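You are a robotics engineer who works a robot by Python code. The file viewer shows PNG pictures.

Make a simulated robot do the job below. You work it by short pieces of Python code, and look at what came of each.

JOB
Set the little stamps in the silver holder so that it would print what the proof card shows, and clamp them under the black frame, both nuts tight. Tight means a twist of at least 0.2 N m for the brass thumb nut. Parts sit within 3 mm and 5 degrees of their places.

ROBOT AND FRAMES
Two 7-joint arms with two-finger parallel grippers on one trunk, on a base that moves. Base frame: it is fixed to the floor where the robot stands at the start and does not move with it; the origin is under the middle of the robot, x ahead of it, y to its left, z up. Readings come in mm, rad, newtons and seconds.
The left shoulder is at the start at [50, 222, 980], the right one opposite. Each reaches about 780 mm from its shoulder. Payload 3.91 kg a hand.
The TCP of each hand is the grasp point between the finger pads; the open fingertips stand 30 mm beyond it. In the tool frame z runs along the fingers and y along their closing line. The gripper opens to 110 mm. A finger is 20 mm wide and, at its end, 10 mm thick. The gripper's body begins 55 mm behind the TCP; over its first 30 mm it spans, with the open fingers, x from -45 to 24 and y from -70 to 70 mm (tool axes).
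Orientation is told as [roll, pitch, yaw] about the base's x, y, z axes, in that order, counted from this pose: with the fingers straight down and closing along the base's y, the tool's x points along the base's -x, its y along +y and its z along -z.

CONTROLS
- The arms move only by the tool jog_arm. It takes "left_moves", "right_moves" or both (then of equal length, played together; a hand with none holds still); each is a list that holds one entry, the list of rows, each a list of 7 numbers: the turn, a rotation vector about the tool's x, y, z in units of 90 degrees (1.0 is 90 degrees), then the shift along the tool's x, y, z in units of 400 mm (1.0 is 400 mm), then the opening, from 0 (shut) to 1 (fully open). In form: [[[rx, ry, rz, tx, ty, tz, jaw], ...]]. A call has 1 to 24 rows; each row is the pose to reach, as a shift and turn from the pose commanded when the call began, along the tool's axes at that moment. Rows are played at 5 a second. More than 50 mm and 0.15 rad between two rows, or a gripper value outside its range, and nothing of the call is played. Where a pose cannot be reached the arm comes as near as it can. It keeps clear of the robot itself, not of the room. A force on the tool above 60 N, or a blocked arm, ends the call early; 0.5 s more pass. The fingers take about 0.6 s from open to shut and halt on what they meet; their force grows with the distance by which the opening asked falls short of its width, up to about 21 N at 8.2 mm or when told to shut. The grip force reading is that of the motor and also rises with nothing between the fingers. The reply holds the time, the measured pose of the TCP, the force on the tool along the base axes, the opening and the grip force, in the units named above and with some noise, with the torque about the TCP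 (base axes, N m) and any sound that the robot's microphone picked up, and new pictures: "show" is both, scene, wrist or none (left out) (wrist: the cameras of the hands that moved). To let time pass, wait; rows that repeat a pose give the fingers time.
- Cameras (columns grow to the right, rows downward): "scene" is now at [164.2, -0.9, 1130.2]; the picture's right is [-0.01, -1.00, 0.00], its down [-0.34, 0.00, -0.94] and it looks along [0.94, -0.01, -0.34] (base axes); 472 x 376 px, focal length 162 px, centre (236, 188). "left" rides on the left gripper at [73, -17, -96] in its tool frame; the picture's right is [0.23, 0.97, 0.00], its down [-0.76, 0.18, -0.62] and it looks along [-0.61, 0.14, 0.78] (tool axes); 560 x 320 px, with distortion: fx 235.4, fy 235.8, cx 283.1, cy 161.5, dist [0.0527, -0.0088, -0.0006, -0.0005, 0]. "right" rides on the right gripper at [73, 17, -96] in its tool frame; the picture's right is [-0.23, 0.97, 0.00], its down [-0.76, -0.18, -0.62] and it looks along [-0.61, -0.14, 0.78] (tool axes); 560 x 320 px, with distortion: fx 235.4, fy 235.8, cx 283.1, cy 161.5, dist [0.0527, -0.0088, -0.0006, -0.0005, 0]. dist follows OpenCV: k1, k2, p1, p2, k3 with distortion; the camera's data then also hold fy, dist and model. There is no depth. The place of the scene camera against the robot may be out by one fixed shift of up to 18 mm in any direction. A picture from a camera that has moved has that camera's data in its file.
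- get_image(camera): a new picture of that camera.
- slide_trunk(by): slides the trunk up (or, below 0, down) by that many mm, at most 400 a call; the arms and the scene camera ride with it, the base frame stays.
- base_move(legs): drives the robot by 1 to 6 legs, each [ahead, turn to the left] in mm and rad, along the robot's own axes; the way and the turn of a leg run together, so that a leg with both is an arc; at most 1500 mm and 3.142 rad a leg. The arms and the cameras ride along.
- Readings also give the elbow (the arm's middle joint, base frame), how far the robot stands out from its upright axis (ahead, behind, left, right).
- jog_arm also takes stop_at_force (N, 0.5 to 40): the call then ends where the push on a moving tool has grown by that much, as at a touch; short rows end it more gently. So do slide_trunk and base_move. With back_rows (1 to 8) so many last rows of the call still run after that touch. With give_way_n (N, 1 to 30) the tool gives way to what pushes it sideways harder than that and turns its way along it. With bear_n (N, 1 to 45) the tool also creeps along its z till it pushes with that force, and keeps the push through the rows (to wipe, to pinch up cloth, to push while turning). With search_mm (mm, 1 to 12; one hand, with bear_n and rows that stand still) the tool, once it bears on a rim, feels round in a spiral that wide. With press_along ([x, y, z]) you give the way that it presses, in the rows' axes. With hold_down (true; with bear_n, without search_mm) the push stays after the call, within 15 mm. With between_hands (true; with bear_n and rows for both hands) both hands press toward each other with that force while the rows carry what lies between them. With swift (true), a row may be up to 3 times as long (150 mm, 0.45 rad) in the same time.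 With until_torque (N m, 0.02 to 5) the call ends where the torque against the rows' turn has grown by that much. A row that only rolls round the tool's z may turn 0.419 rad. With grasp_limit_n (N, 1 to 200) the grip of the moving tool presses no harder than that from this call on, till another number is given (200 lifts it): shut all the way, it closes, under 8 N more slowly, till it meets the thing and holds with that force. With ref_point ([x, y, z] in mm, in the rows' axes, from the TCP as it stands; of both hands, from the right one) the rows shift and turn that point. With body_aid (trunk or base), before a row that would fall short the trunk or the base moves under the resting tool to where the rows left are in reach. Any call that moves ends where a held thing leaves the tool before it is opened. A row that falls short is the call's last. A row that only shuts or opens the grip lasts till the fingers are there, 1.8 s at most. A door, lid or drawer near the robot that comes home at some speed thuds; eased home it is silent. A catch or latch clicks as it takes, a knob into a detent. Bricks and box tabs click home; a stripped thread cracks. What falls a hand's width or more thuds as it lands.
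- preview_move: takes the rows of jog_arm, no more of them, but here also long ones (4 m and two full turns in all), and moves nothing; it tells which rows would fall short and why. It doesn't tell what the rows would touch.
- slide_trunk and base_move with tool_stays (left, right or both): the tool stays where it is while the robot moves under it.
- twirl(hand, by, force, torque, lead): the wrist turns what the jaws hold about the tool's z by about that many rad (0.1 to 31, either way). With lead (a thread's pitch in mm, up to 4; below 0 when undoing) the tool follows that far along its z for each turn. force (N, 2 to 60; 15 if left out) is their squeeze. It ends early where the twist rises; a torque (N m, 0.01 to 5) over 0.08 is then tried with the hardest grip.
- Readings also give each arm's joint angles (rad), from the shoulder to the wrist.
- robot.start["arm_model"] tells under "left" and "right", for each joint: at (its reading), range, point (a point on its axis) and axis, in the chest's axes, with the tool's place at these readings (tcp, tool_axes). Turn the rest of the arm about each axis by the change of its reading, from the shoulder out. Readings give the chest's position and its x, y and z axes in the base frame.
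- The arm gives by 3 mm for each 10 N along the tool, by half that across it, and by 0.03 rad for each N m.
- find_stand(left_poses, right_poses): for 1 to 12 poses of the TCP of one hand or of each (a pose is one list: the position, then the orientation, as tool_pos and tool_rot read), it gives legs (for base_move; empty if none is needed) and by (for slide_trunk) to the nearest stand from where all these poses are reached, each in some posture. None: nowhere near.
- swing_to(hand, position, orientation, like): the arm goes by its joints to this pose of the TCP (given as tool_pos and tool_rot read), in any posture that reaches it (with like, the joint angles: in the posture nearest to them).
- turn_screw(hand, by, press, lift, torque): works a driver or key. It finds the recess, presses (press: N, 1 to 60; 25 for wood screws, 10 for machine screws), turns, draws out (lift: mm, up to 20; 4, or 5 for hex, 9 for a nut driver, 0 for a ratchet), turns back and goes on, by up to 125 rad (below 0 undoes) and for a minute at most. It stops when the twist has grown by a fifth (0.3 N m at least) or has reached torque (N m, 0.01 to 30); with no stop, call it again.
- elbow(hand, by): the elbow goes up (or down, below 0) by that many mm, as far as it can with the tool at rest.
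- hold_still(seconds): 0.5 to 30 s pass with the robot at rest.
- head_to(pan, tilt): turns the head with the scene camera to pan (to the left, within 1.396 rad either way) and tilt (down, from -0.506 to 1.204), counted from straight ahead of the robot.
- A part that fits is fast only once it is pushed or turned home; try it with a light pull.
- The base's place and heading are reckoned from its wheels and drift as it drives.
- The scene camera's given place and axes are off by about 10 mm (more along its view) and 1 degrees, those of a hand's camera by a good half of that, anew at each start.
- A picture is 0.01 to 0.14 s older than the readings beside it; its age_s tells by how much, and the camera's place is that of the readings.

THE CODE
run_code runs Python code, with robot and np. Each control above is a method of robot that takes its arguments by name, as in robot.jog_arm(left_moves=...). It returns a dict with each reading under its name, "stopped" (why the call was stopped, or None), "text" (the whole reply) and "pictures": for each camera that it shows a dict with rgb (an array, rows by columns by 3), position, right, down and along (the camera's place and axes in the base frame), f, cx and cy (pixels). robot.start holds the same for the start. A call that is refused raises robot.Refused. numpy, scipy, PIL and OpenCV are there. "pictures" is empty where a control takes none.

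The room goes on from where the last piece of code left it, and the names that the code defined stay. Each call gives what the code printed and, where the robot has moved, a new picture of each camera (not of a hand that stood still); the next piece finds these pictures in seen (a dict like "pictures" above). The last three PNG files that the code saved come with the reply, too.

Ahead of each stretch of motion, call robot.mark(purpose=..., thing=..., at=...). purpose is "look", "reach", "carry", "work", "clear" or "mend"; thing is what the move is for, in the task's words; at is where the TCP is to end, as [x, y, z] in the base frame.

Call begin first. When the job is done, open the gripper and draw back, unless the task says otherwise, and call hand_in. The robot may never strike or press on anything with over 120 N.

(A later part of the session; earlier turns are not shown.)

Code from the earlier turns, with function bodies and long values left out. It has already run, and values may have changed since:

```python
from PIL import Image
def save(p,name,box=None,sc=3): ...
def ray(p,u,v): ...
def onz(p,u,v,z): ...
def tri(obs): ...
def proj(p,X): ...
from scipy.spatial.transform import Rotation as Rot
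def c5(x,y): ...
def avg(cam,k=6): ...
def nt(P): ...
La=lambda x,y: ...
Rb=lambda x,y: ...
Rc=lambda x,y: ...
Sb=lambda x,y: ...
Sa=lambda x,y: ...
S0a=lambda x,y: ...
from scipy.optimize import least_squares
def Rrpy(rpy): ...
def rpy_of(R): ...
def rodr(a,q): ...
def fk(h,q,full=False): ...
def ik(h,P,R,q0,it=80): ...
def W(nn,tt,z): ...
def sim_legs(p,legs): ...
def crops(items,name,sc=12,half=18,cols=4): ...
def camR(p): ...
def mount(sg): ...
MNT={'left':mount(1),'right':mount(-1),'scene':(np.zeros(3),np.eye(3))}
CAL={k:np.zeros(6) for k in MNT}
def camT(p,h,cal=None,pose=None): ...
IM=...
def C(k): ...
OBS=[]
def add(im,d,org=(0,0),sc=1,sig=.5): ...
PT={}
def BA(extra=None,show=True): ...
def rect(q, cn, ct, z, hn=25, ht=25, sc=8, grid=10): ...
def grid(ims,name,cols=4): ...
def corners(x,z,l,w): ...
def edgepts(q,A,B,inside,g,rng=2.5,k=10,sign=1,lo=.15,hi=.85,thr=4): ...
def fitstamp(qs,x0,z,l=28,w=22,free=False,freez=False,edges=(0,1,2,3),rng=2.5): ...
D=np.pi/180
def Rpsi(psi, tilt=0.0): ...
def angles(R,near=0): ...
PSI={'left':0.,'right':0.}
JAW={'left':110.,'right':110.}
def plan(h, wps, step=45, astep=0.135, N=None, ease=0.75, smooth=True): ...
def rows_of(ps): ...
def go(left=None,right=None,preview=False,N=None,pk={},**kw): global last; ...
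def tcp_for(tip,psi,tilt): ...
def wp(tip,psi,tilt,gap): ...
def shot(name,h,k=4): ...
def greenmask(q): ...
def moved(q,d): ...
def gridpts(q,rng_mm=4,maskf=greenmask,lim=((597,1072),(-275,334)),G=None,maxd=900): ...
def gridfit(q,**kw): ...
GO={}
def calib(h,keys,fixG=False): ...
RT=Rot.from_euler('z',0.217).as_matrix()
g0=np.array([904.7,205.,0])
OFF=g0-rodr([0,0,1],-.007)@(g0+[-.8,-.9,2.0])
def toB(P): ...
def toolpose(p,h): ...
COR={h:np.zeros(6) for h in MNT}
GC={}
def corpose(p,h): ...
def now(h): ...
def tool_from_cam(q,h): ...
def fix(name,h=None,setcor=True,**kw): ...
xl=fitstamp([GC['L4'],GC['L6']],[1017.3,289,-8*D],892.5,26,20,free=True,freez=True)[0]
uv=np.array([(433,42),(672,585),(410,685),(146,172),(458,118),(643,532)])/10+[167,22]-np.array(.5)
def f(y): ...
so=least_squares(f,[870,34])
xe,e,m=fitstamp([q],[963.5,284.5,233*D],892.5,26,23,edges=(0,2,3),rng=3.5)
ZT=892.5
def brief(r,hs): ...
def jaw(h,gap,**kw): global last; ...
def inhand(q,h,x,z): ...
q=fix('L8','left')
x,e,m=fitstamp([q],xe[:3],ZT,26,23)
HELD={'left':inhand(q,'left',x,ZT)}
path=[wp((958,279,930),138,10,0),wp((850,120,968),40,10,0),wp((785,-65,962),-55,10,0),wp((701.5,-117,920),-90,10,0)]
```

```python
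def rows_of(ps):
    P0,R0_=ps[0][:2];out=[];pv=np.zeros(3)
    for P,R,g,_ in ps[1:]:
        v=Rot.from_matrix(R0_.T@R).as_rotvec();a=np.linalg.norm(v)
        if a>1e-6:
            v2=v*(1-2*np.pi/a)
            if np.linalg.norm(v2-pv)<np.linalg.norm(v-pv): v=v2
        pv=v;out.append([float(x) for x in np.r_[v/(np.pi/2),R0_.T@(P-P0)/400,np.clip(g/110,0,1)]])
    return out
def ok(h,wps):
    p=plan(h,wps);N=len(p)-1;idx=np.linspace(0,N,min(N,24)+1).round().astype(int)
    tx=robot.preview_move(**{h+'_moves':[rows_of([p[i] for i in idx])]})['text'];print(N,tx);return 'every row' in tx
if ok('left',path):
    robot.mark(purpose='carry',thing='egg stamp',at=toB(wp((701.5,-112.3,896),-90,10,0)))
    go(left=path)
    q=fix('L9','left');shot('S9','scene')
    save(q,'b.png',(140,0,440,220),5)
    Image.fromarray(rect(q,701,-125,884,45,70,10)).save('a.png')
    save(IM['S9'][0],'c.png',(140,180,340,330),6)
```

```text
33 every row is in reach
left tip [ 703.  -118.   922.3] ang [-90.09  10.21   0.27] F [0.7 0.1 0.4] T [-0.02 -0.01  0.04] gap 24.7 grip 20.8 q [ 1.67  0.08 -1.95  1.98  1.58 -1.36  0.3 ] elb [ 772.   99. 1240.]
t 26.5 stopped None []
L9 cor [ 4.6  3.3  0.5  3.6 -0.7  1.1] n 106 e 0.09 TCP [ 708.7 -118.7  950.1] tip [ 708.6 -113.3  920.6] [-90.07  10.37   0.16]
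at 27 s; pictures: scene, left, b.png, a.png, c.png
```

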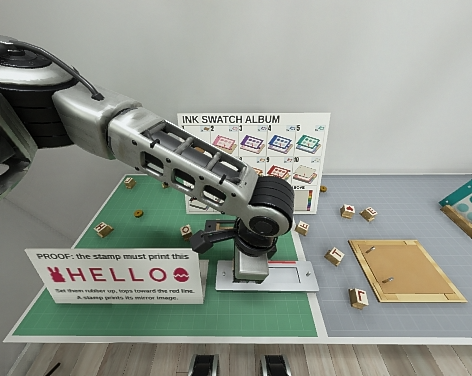

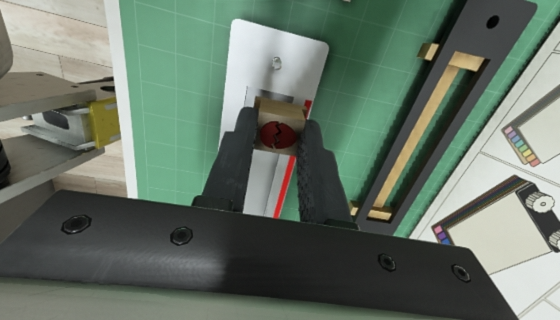

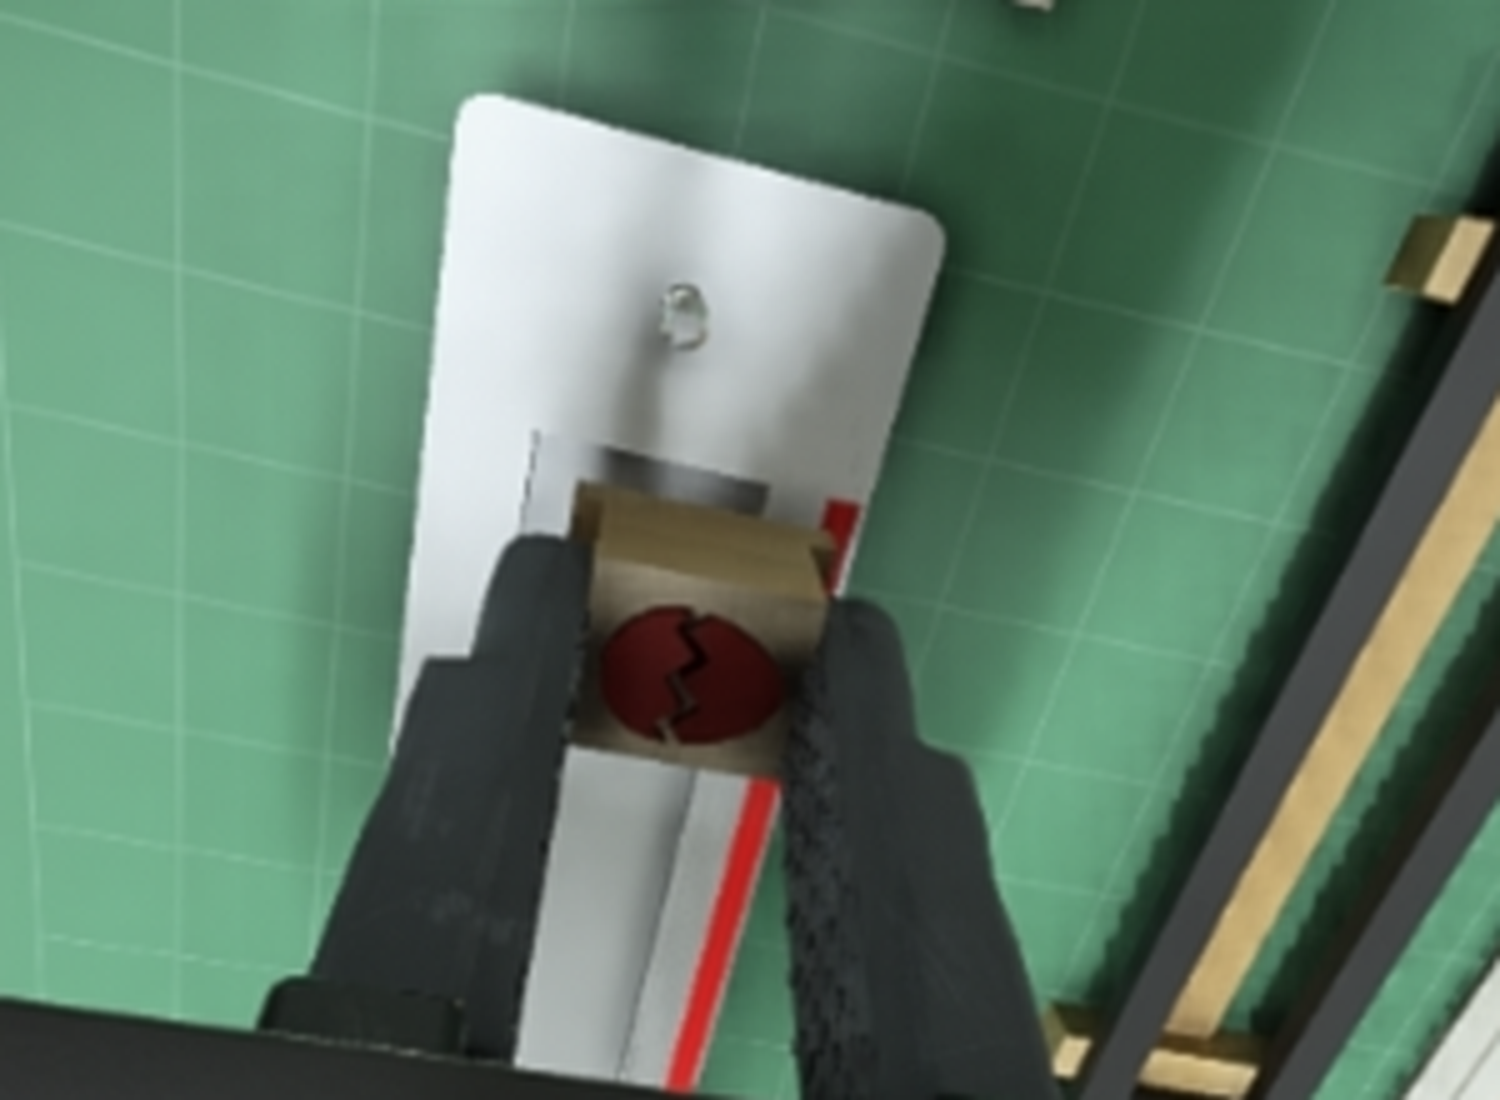

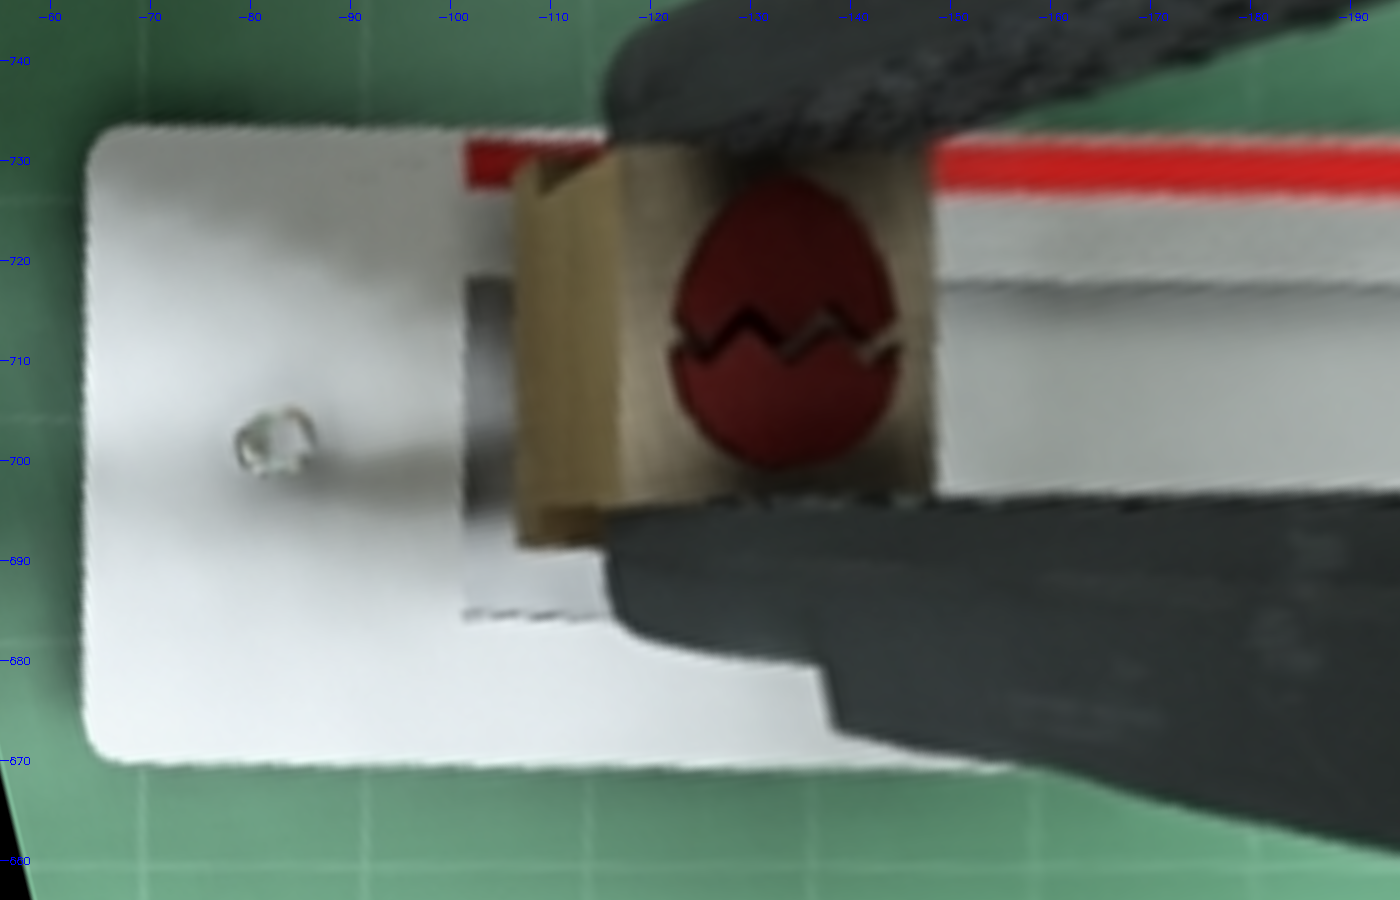

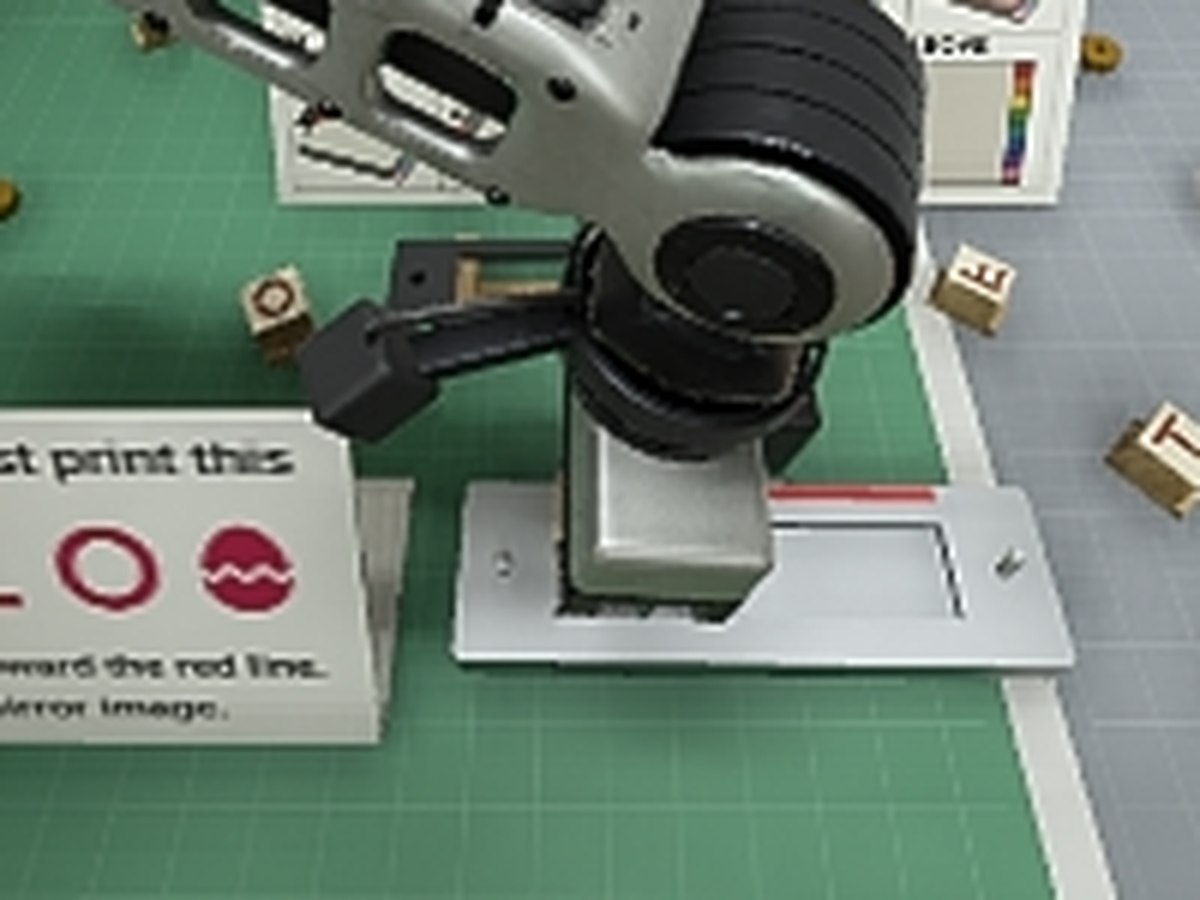

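```python
def held_world(q,h):
    P,R=tool_from_cam(q,h);c,Rs=HELD[h];Rw=R@Rs;return P+R@c,np.arctan2(Rw[1,0],Rw[0,0]),Rw
def fitline(q,A,B,rng=2.5,k=14,ch=(1/3,1/3,1/3),sign=0,inside=None,thr=2):
    A=np.array(A,float);B=np.array(B,float);g=np.asarray(q['rgb'],float)@np.array(ch)
    e=edgepts(q,A,B,A+[1,1,0] if inside is None else inside,g,rng=rng,k=k,sign=sign,lo=0,hi=1,thr=thr)
    if len(e)<4: return None
    X=np.array([onz(q,*c,A[2]) for _,c,_ in e]);ax=int(abs(B-A)[1]>abs(B-A)[0]);mid=(A[ax]+B[ax])/2
    so=least_squares(lambda y:y[0]+y[1]*(X[:,ax]-mid)-X[:,1-ax],[np.median(X[:,1-ax]),0],loss='soft_l1',f_scale=.08)
    return np.array([so.x[0],so.x[1]/D*(-1 if ax else 1),len(e),np.std(so.fun)])
q=GC['L9'];c,ph,Rw=held_world(q,'left');print(c,ph/D,q['position'])
for nm_,A,B in(('far',(733.4,-70,884),(733.2,-100,884)),('far2',(732.8,-152,884),(732.5,-215,884)),('near',(669.7,-70,884),(669.2,-145,884)),('left',(676,-63.3,884),(727,-63.6,884)),('pend',(697,-101.4,884),(717,-101.5,884)),
  ('stamp front',c+[-11,11.5,0],c+[11,11.5,0]),('stamp back',c+[-11,-11.5,0],c+[11,-11.5,0]),('stamp foot',c+[-15,11.7,-29.5],c+[15,11.7,-29.5])):
    print(nm_,fitline(q,A,B))
HY=-.4
def npk(t_): return 701.3+(t_+113)*0.007
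go(left=[wp((npk(-115)+.2,-115.2,884+17.7+2.5),-90.6,10,0)],pk=dict(step=10))
q=fix('L10','left')
Image.fromarray(rect(q,701,-115,884,35,55,12)).save('a.png')
```

```text
[ 708.395 -113.19   932.527] -0.8005621138817708 [ 696.12   -63.276 1055.716]
far [733.277  -0.569  14.      0.04 ]
far2 [732.658  -0.385  14.      0.603]
near [669.394  -0.478  13.      0.054]
left [-63.454  -0.329  14.      0.039]
pend [-101.426   -0.538   14.       0.066]
stamp front [-101.779    0.028   14.       0.23 ]
stamp back [-124.452    0.515   14.       0.068]
stamp foot [-101.666    0.73    11.       0.285]
left tip [ 701.6 -115.8  901.9] ang [-90.34   9.89   0.2 ] F [-0.7 -0.1  0.1] T [ 0.   -0.03  0.  ] gap 24.7 grip 21.1 q [ 1.64  0.06 -1.98  1.98  1.53 -1.33  0.33] elb [ 774.   99. 1231.]
t 27.7 stopped None []
L10 cor [ 5.3  4.1  1.5  4.2 -0.   0.3] n 95 e 0.08 TCP [ 702.3 -120.2  932.4] tip [ 702.2 -115.   902.8] [-90.38   9.93   0.24]
at 28 s; pictures: scene, left, a.png
```

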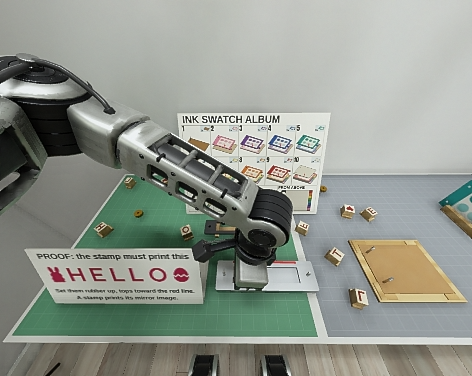

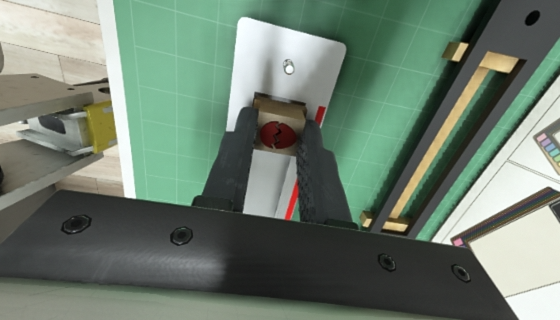

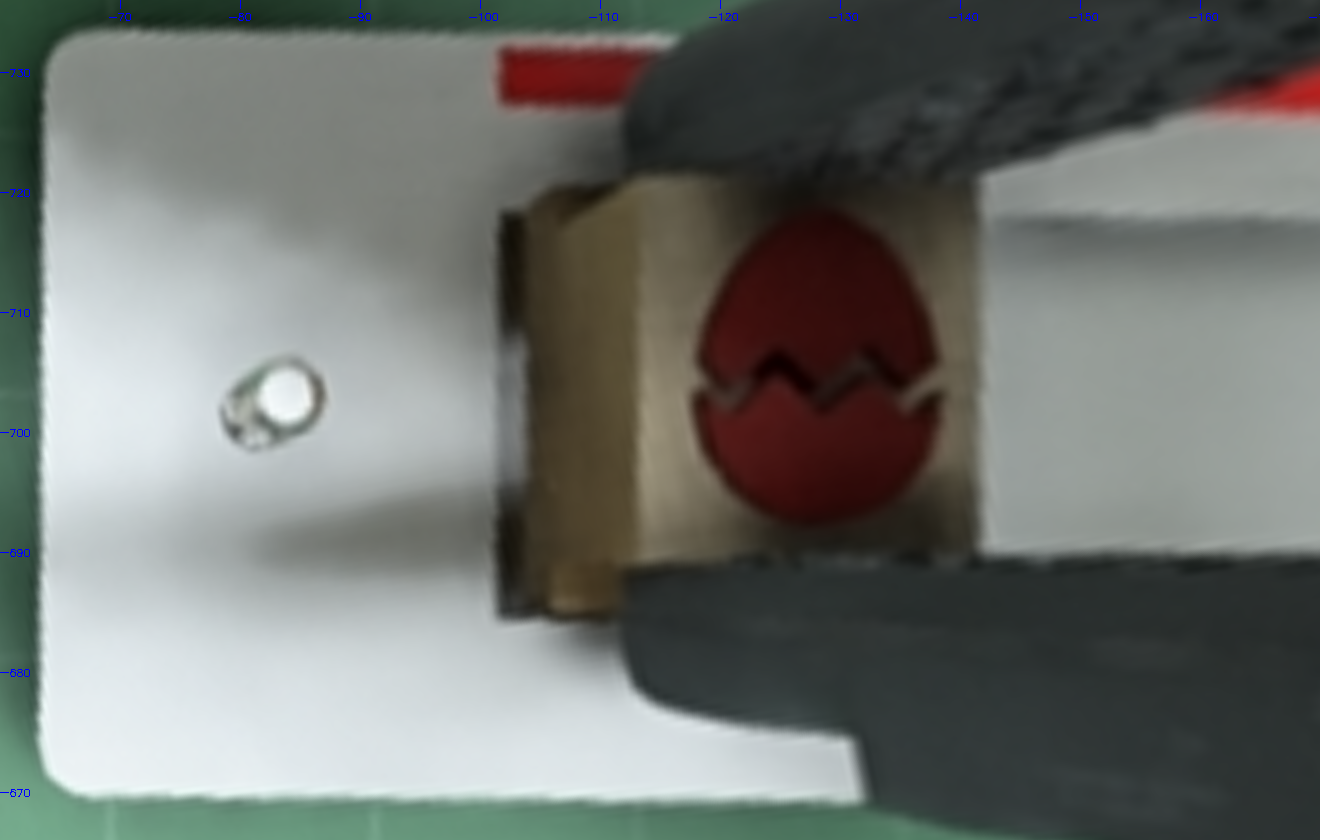

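```python
def nudge(h,steps,gap=None,about=None,**kw):
    # steps: cumulative (dn,dt,dz[,dyaw deg]) of the fingertip point in table axes
    global last
    P,R=now(h);tip=P+30*R[:,2] if about is None else np.array(about,float);rows=[]
    if gap is not None: JAW[h]=gap
    for st in steps:
        Rz=rodr([0,0,1],(st[3] if len(st)>3 else 0)*D);P1=tip+np.array(st[:3],float)+Rz@(P-tip)
        rows.append([float(x) for x in np.r_[R.T@np.array([0,0,(st[3] if len(st)>3 else 0)*D])/(np.pi/2),R.T@(P1-P)/400,JAW[h]/110]])
    last=robot.jog_arm(**{h+'_moves':[rows]},**kw);brief(last,[h]);return last
nudge('left',[(-.4,0,0,-.45)]+[(-.4,0,-z,-.45) for z in np.arange(1,10.1,1)],stop_at_force=4)
q=fix('L11','left')
Image.fromarray(rect(q,701,-115,884,35,55,12)).save('a.png')
```

```text
left tip [ 701.3 -115.   895.4] ang [-90.87   9.98   0.18] F [-0.7  1.   1. ] T [ 0.04  0.01 -0.01] gap 24.7 grip 21.1 q [ 1.63  0.04 -2.    1.97  1.52 -1.31  0.33] elb [ 771.   98. 1227.]
t 30.6 stopped stopped in row 11 (left hand): the force on the tool changed by as much as was asked; the commanded pose now lies on the row's line, as far along as the tool got ["stopped in row 11 (left hand): the force on the tool changed by as much as was asked; the commanded pose now lies on the row's line, as far along as the tool got"]
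L11 cor [ 5.1  3.1  2.1  3.4 -1.4  0.5] n 91 e 0.07 TCP [ 701.2 -121.2  925.6] tip [ 701.2 -116.   896.1] [-90.86   9.93   0.1 ]
at 31 s; pictures: scene, left, a.png
```

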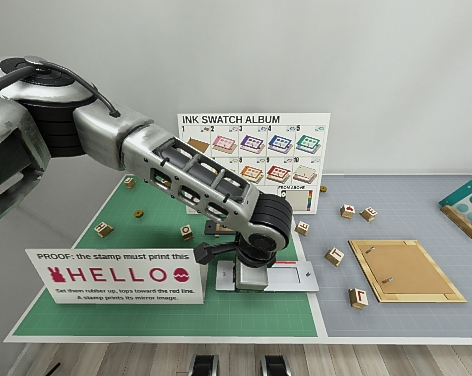

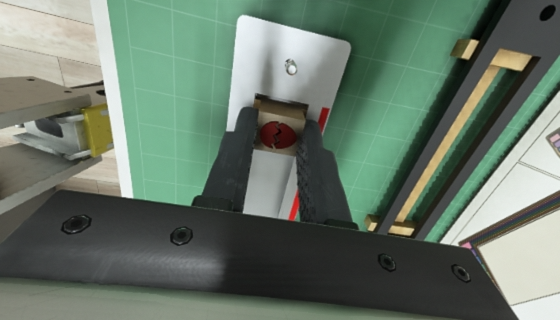

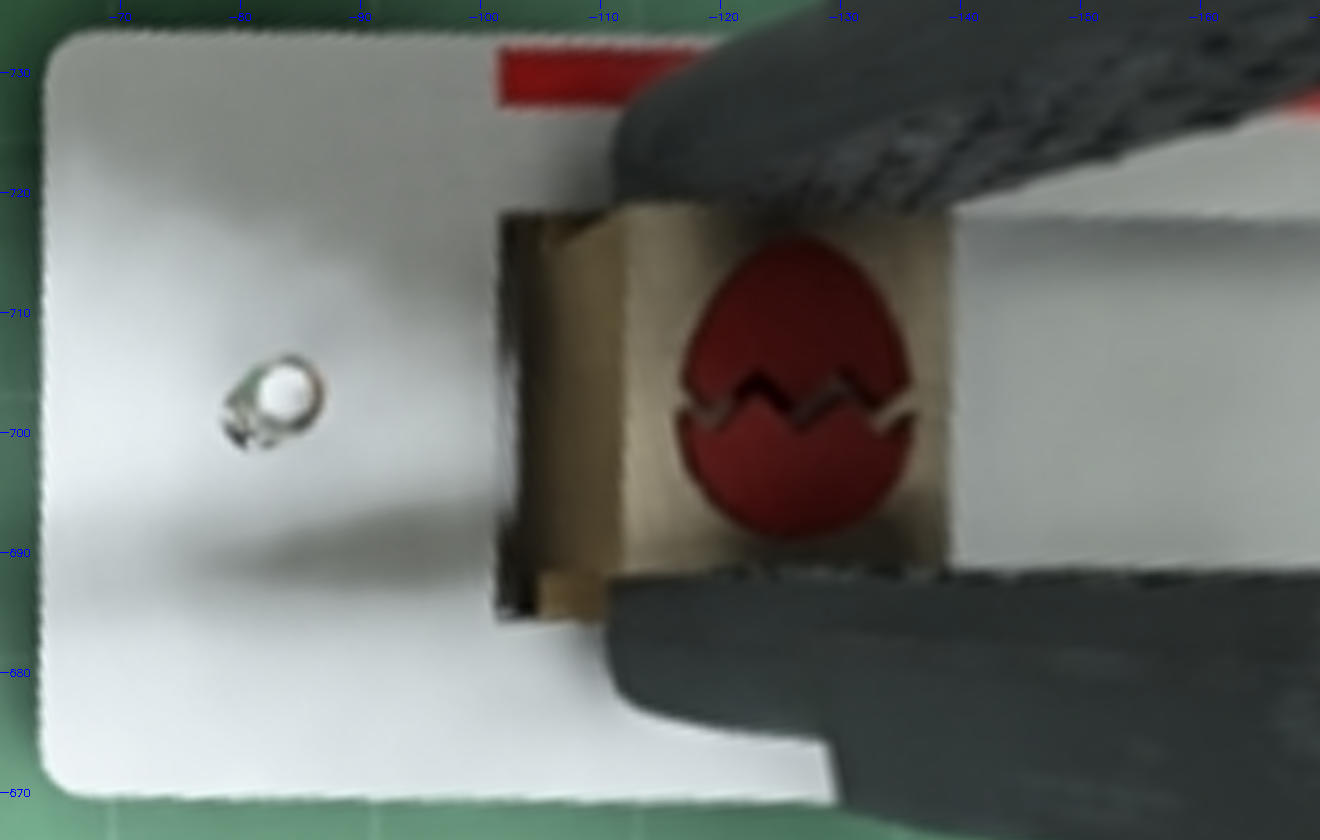

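```python
nudge('left',[(0,1.3,0),(0,2.5,0),(0,3.5,0)],stop_at_force=4)
q=fix('L12','left');c,ph,Rw=held_world(q,'left');print(c)
for nm_,A,B in(('near',(669.7,-70,884),(669.2,-145,884)),('left',(676,-63.3,884),(727,-63.6,884)),('stamp front',c+[-11,11.5,0],c+[11,11.5,0]),('stamp back',c+[-11,-11.5,0],c+[11,-11.5,0])):
    print(nm_,fitline(q,A,B))
Image.fromarray(rect(q,701,-115,884,35,55,10)).save('a.png')
print(fitstamp([GC['L2']],[813,32.4,29*D],ZT,26,26,free=True),fitstamp([GC['L2']],[821.5,276.5,-29*D],ZT,26,25,free=True))
```

```text
left tip [ 702.4 -111.6  895.7] ang [-90.81   9.81   0.13] F [-1.1 -1.7  0.2] T [-0.04 -0.01  0.02] gap 24.7 grip 21.0 q [ 1.63  0.06 -2.    1.98  1.52 -1.31  0.33] elb [ 774.  100. 1228.]
t 31.6 stopped None []
L12 cor [ 3.9  2.1  2.5  4.3 -1.   0. ] n 97 e 0.09 TCP [ 701.2 -117.7  925.6] tip [ 701.2 -112.6  896.1] [-90.84   9.87   0.16]
[ 700.925 -112.302  908.027]
near [669.352  -0.423  12.      0.437]
left [-63.518  -0.362  14.      0.043]
stamp front [-100.859   -0.769   14.       0.057]
stamp back [-123.652   -0.335   14.       0.063]
(array([813.321,  32.739,   0.502, 892.5  ,  26.002,  26.173]), 0.07, 40) (array([822.562, 277.164,  -0.506, 892.5  ,  26.417,  24.989]), 0.05, 40)
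at 32 s; pictures: scene, left, a.png
```

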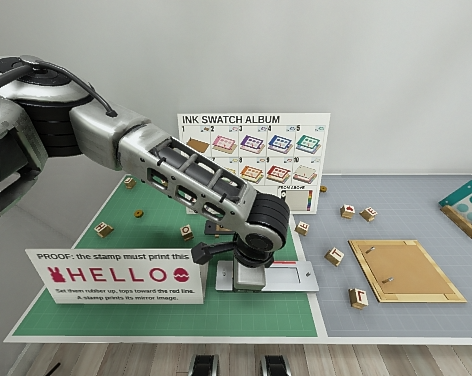

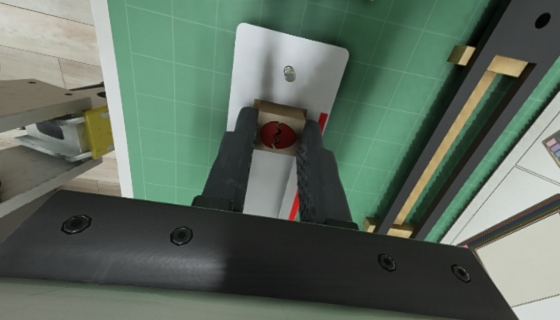

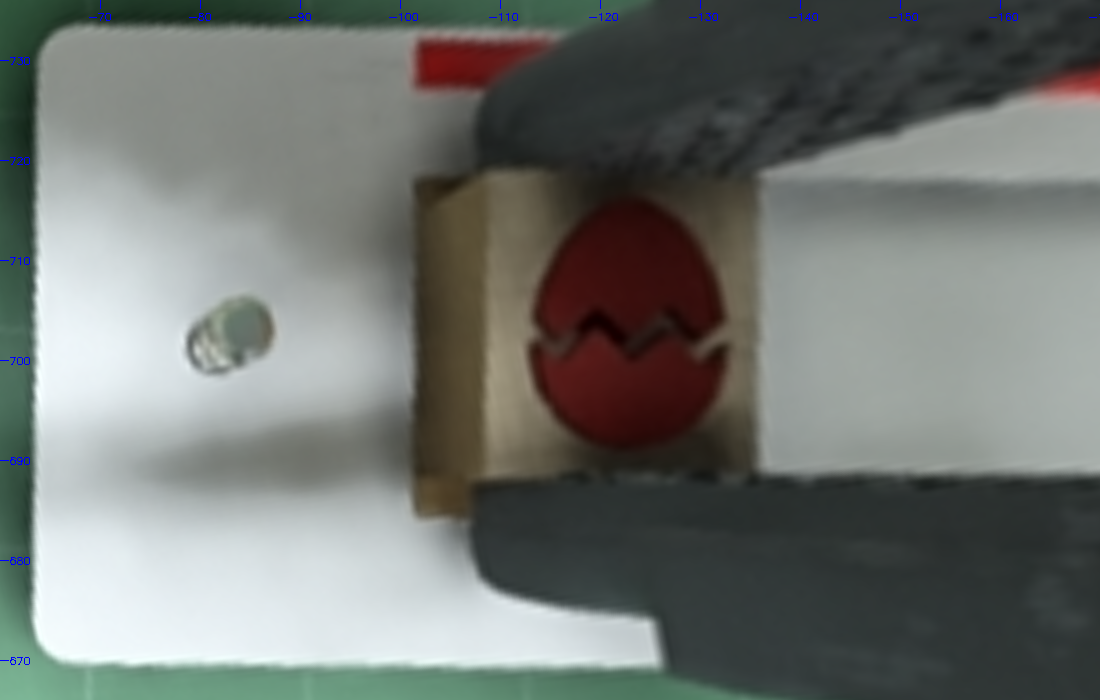

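```python
def expect(h,c): COR[h]=np.array(c,float)*[1,1,1,1e-3,1e-3,1e-3]
CH_L=(4.7,3.1,1.3,3.9,-.8,.5);CF_L=(-1,-1.3,1.8,1.2,-.6,.5)
robot.mark(purpose='clear',thing='egg stamp',at=toB(wp((703,-113,925),-90,10,0)))
jaw('left',44)
robot.mark(purpose='reach',thing='O stamp',at=toB(wp((813.3,32.7,880),-61.2,6,0)))
go(left=[wp((703,-113,926),-90,10,44),wp((785,-70,950),-76,8,44),wp((815,33.7,909),-61.2,6,44)],pk=dict(step=35))
q=fix('L13','left')
xo,e,m=fitstamp([q],[813.3,32.7,28.8*D],ZT,26,26,free=True);print(xo,xo[2]/D,e,m)
save(q,'b.png',(190,50,380,200),6)
```

```text
left tip [ 699.4 -114.   896.1] ang [-90.91   9.96   0.19] F [ 0.1 -0.8  0.1] T [-0.   -0.01 -0.01] gap 44.1 grip 0.1 q [ 1.63  0.06 -2.    1.98  1.51 -1.31  0.33] elb [ 772.   96. 1228.]
t 32.1 stopped None []
left tip [817.6  35.7 908.5] ang [-60.93   5.67  -0.15] F [-1.2  0.2 -0.1] T [-0.02  0.    0.01] gap 44.1 grip 0.0 q [ 1.69  0.63 -2.05  1.9   1.55 -1.25  0.19] elb [ 725.  262. 1239.]
t 34.3 stopped None []
L13 cor [ 1.9  2.3  2.2 -0.2  0.8 -0.4] n 235 e 0.11 TCP [817.   33.3 938. ] tip [815.5  35.8 908.1] [-60.95   5.5    0.07]
[813.388  32.465   0.483 892.5    25.781  25.806] 27.653323983038778 0.2 40
at 34 s; pictures: scene, left, b.png
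```

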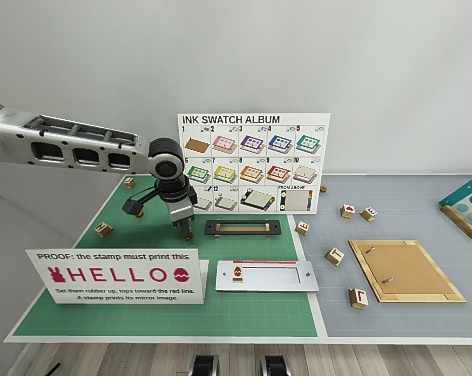

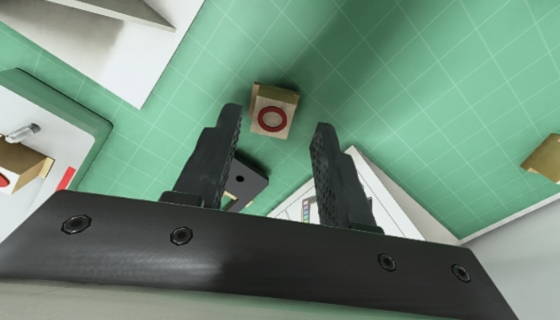

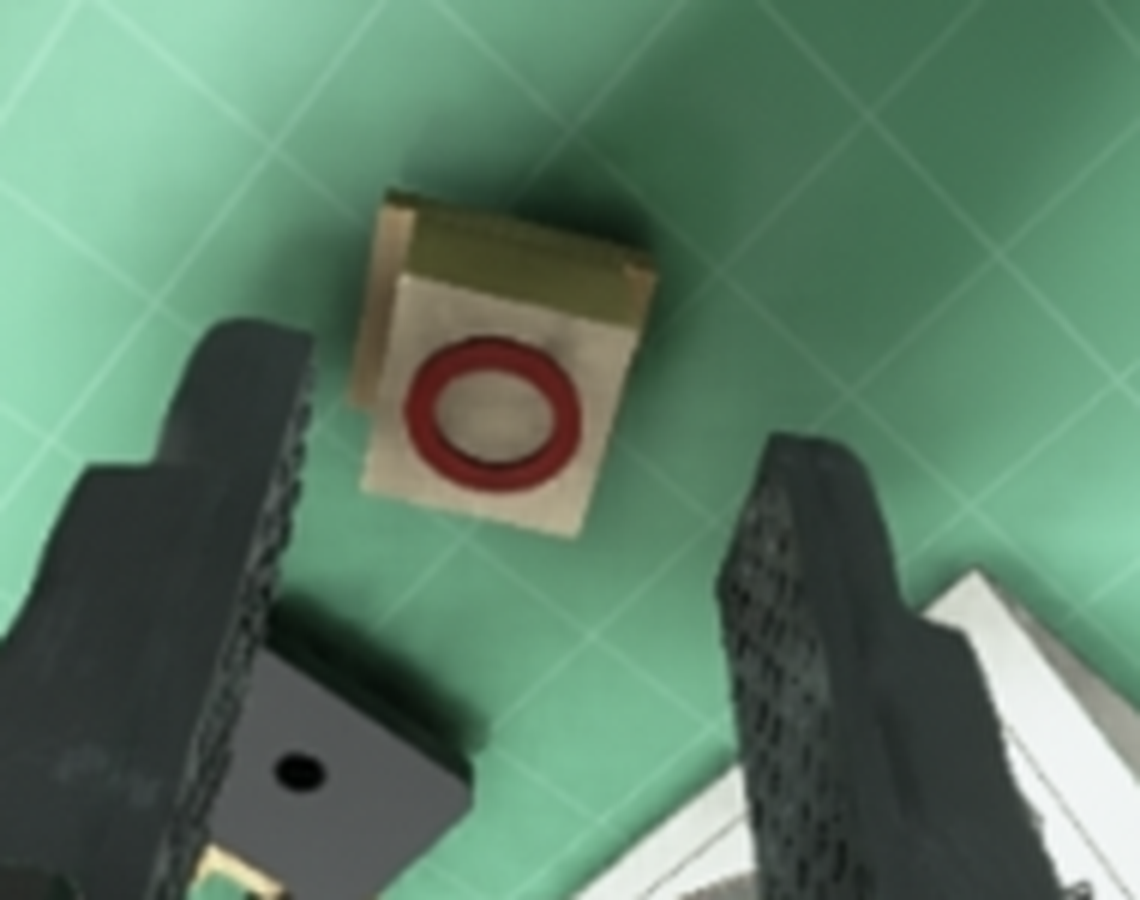

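```python
def pick(h,x,w,tilt,name,psi_near,xoff=0,zt=879.5,fixf=None):
    psi=x[2]/D-90 if h=='left' else x[2]/D+90;psi+=360*np.round((psi_near-psi)/360)
    ex=Rpsi(psi)[:,0];tip=np.r_[x[:2],zt]+xoff*ex
    go(**{h:[wp(tip,psi,tilt,JAW[h])]},pk=dict(step=14));jaw(h,0)
    q=(fixf or fix)(name,h);P,R=tool_from_cam(q,h)
    y,e,m=fitstamp([q],x[:3],ZT,26,w,edges=(0,2));c,Rs=inhand(q,h,y,ZT);c[1]=-.25 if h=='left' else 0
    HELD[h]=(c,Rs);print('held',c,'yaw in hand',y[2]/D-angles(R,psi)[0],e,m);return q
q=pick('left',xo,26,6,'L14',-61)
if 23<last['left_finger_gap']<27:
    robot.mark(purpose='carry',thing='O stamp',at=toB(wp((701.2,-137,896),-90,6,0)))
    expect('left',CH_L)
    go(left=[wp((812,28,925),-63,6,0),wp((780,-95,950),-80,6,0),wp((706,-145,932),-90,6,0),wp((701.2,-143,906),-90.6,6,0)],pk=dict(step=30))
    q=fix('L15','left');print(held_world(q,'left')[:2])
    Image.fromarray(rect(q,701,-130,884,35,70,10)).save('a.png')
```

```text
left tip [811.7  31.  879.9] ang [-62.61   6.18  -0.16] F [0.3 0.3 0.3] T [-0.01 -0.01  0.03] gap 44.1 grip 0.0 q [ 1.63  0.59 -2.07  1.87  1.49 -1.22  0.2 ] elb [ 732.  251. 1225.]
t 35.5 stopped None []
left tip [811.7  30.9 879.9] ang [-62.61   6.18  -0.16] F [-0.4  0.9  0.4] T [0.   0.02 0.  ] gap 25.3 grip 21.1 q [ 1.63  0.59 -2.07  1.87  1.49 -1.22  0.2 ] elb [ 732.  251. 1225.]
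t 36.1 stopped None []
L14 cor [ 3.1  2.5  2.1 -1.5 -1.1  1.9] n 186 e 0.11 TCP [814.3  28.2 909.6] tip [812.9  31.  879.8] [-62.47   6.07  -0.22]
held [ 2.612 -0.25  17.501] yaw in hand 89.5779647249384 0.12 18
left tip [ 700.7 -141.9  905.8] ang [-90.58   5.98   0.28] F [-0.5 -0.2  0.2] T [ 0.    0.02 -0.01] gap 25.3 grip 20.9 q [ 1.64  0.03 -1.95  1.96  1.53 -1.29  0.34] elb [ 770.   89. 1230.]
t 39.0 stopped None []
L15 cor [ 4.4  4.4  2.  -0.2 -1.6  0.9] n 100 e 0.08 TCP [ 700.5 -143.8  936.3] tip [ 700.4 -140.8  906.4] [-90.56   5.74   0.23]
(array([ 700.186, -139.406,  919.108]), np.float64(-0.017154723921222435))
at 39 s; pictures: scene, left, a.png
```

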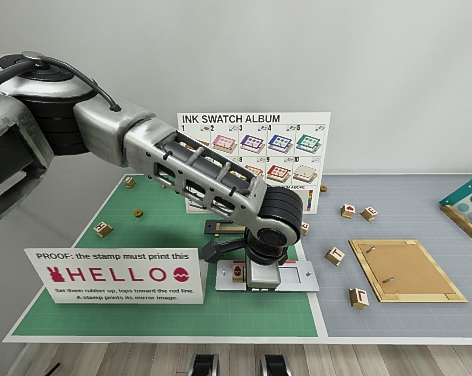

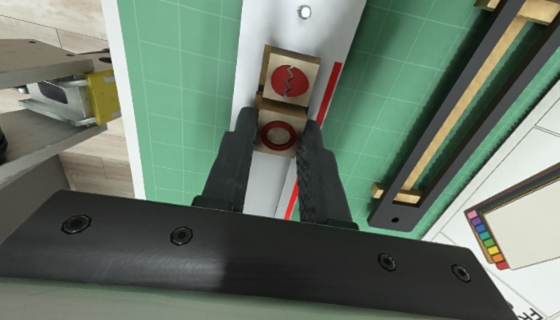

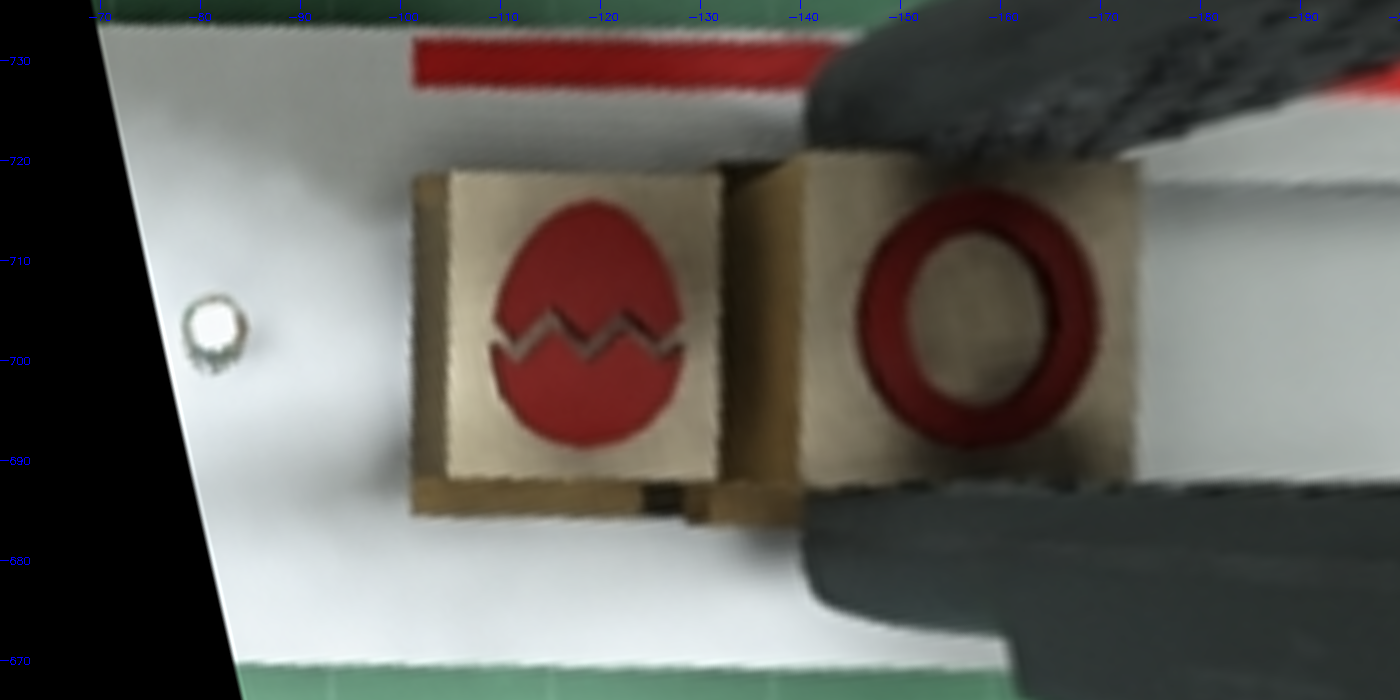

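```python
ZS=907.9
def meas(q,h,w,nb=None):
    c,ph,Rw=held_world(q,h);print('held',c.round(2),round(ph/D,2),'up',Rw[:,2].round(3),'cam',q['position'].round(1))
    for nm_,A,B in(('left face',c+[-11,w/2,0],c+[11,w/2,0]),('right face',c+[-11,-w/2,0],c+[11,-w/2,0]),('holder near',(npk(c[1]+30)-31.9,c[1]+30,884),(npk(c[1]-25)-31.9,c[1]-25,884))):
        print('  ',nm_,fitline(q,A,B),'expected',round((A[1]+B[1])/2 if 'face' in nm_ else (A[0]+B[0])/2,2))
    if nb:
        y,e,m=fitstamp([q],[npk(nb[0]),nb[0],HY*D],ZS,26,nb[1]);print('   neighbour',y[:2],round(y[2]/D,2),e,m,'line',npk(y[1]))
    return c
c=meas(q,'left',26,(-112.7,23))
def lower(h,dn,dt,dyaw,dz):
    zs=list(np.arange(0,dz+2.6,1.25))
    return nudge(h,[(dn,dt,-z,dyaw) for z in zs[1:]],stop_at_force=4)
lower('left',.75,0,.3,c[2]-ZS)
q=fix('L16','left');c=meas(q,'left',26,(-112.7,23))
Image.fromarray(rect(q,701,-130,884,35,70,10)).save('a.png')
```

```text
held [ 700.19 -139.41  919.11] -0.98 up [0.008 0.006 1.   ] cam [ 688.5  -79.9 1037.1]
   left face [-126.346   -0.967   14.       0.049] expected -126.41
   right face [-152.272   -1.101   14.       0.071] expected -152.41
   holder near [669.205  -0.445  13.      0.079] expected 669.23
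   neighbour [ 701.04  -112.391] -0.59 0.19 40 line 701.3042637881354
left tip [ 700.8 -141.5  900.2] ang [-90.02   5.65   0.27] F [-1.8  0.6 -0.3] T [-0.    0.03  0.01] gap 25.3 grip 20.8 q [ 1.62  0.03 -1.96  1.94  1.52 -1.28  0.34] elb [ 773.   90. 1225.]
t 41.0 stopped stopped in row 8 (left hand): the force on the tool changed by as much as was asked; the commanded pose now lies on the row's line, as far along as the tool got ["stopped in row 8 (left hand): the force on the tool changed by as much as was asked; the commanded pose now lies on the row's line, as far along as the tool got"]
L16 cor [5.6 4.5 3.4 1.8 1.2 1. ] n 95 e 0.09 TCP [ 702.1 -144.4  931.5] tip [ 701.9 -141.3  901.6] [-90.01   5.76   0.44]
held [ 701.75 -140.    914.3 ] -0.44 up [0.011 0.005 1.   ] cam [ 689.9  -80.6 1032.3]
   left face [-126.915   -0.185   14.       0.053] expected -127.0
   right face [-152.859   -0.448   13.       0.054] expected -153.0
   holder near [669.198  -0.49   13.      0.277] expected 669.23
   neighbour [ 701.164 -112.44 ] -0.69 0.2 40 line 701.30391766192
at 41 s; pictures: scene, left, a.png
```

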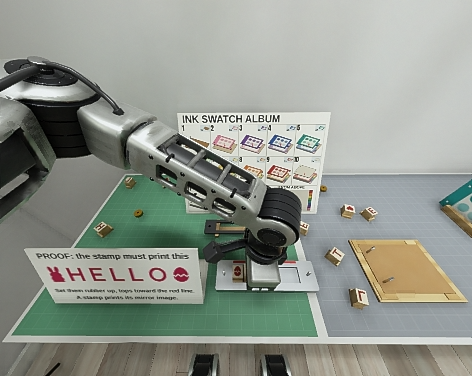

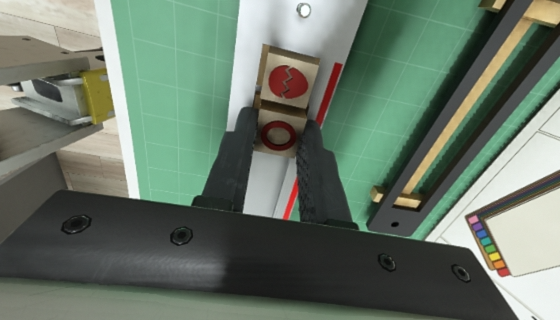

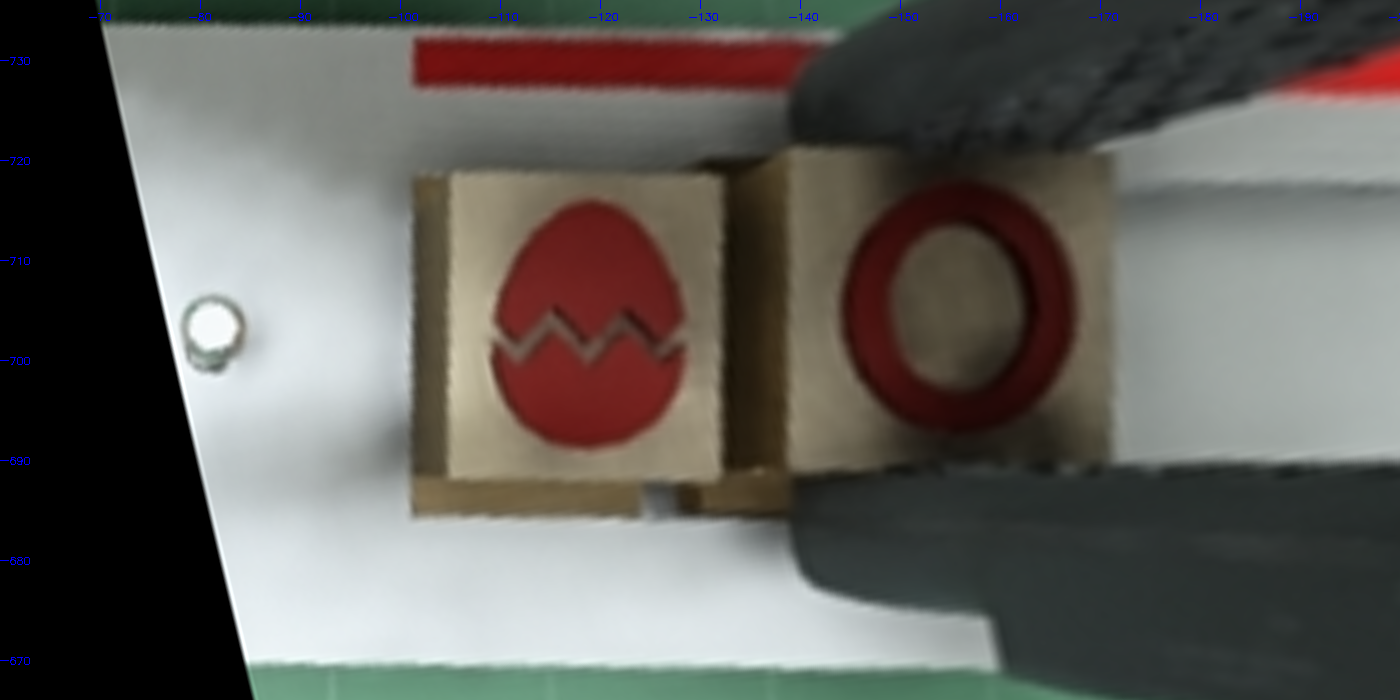

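```python
def brief(r,hs):
    for h in hs:
        P,R=now(h);a=angles(R,PSI[h]);PSI[h]=a[0]
        print(h,'tip',(P+30*R[:,2]).round(1),'ang',a.round(1),'F',(RT.T@r[h+'_contact_force']).round(1),'T',(RT.T@r[h+'_torque']).round(2),'gap',r[h+'_finger_gap'],'grip',r[h+'_grip_force'],'q',np.round(r[h+'_joint angles'],2))
    known=('t:','left_','right_','trunk','robot x','stands','chest','head pan','left joints','right joints')
    print('t',r['t'],[l[:200] if not l.startswith('stopped in') else l[:70] for l in r['text'].split('\n') if not l.startswith(known)])
nudge('left',[(-.4,0,-.8),(-.8,0,-1.2),(-1.1,0,-1.7),(-1.1,0,-2.6),(-.9,0,-3.8),(-.8,0,-5),(-.8,0,-6.2),(-.8,0,-7)],stop_at_force=9)
q=fix('L17','left');c=meas(q,'left',26,(-112.7,23))
Image.fromarray(rect(q,701,-130,884,35,70,10)).save('a.png')
```

```text
left tip [ 701.7 -140.6  896.9] ang [-90.    5.8   0.3] F [-0.2  0.4  0.7] T [-0.02 -0.03  0.02] gap 25.3 grip 20.5 q [ 1.61  0.02 -1.97  1.94  1.5  -1.27  0.34]
t 42.8 []
L17 cor [ 5.2  3.4  1.8  2.2 -0.5 -0.1] n 91 e 0.07 TCP [ 701.5 -144.7  925.2] tip [ 701.4 -141.7  895.4] [-90.03   5.78   0.21]
held [ 701.21 -140.34  908.1 ] -0.45 up [0.008 0.005 1.   ] cam [ 689.   -81.  1026.1]
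   left face [-127.254   -0.323   14.       0.054] expected -127.34
   right face [-153.191   -0.534   13.       0.055] expected -153.34
   holder near [669.212  -0.626  13.      0.321] expected 669.23
   neighbour [ 701.096 -112.443] -0.67 0.2 40 line 701.3038969364558
at 43 s; pictures: scene, left, a.png
```

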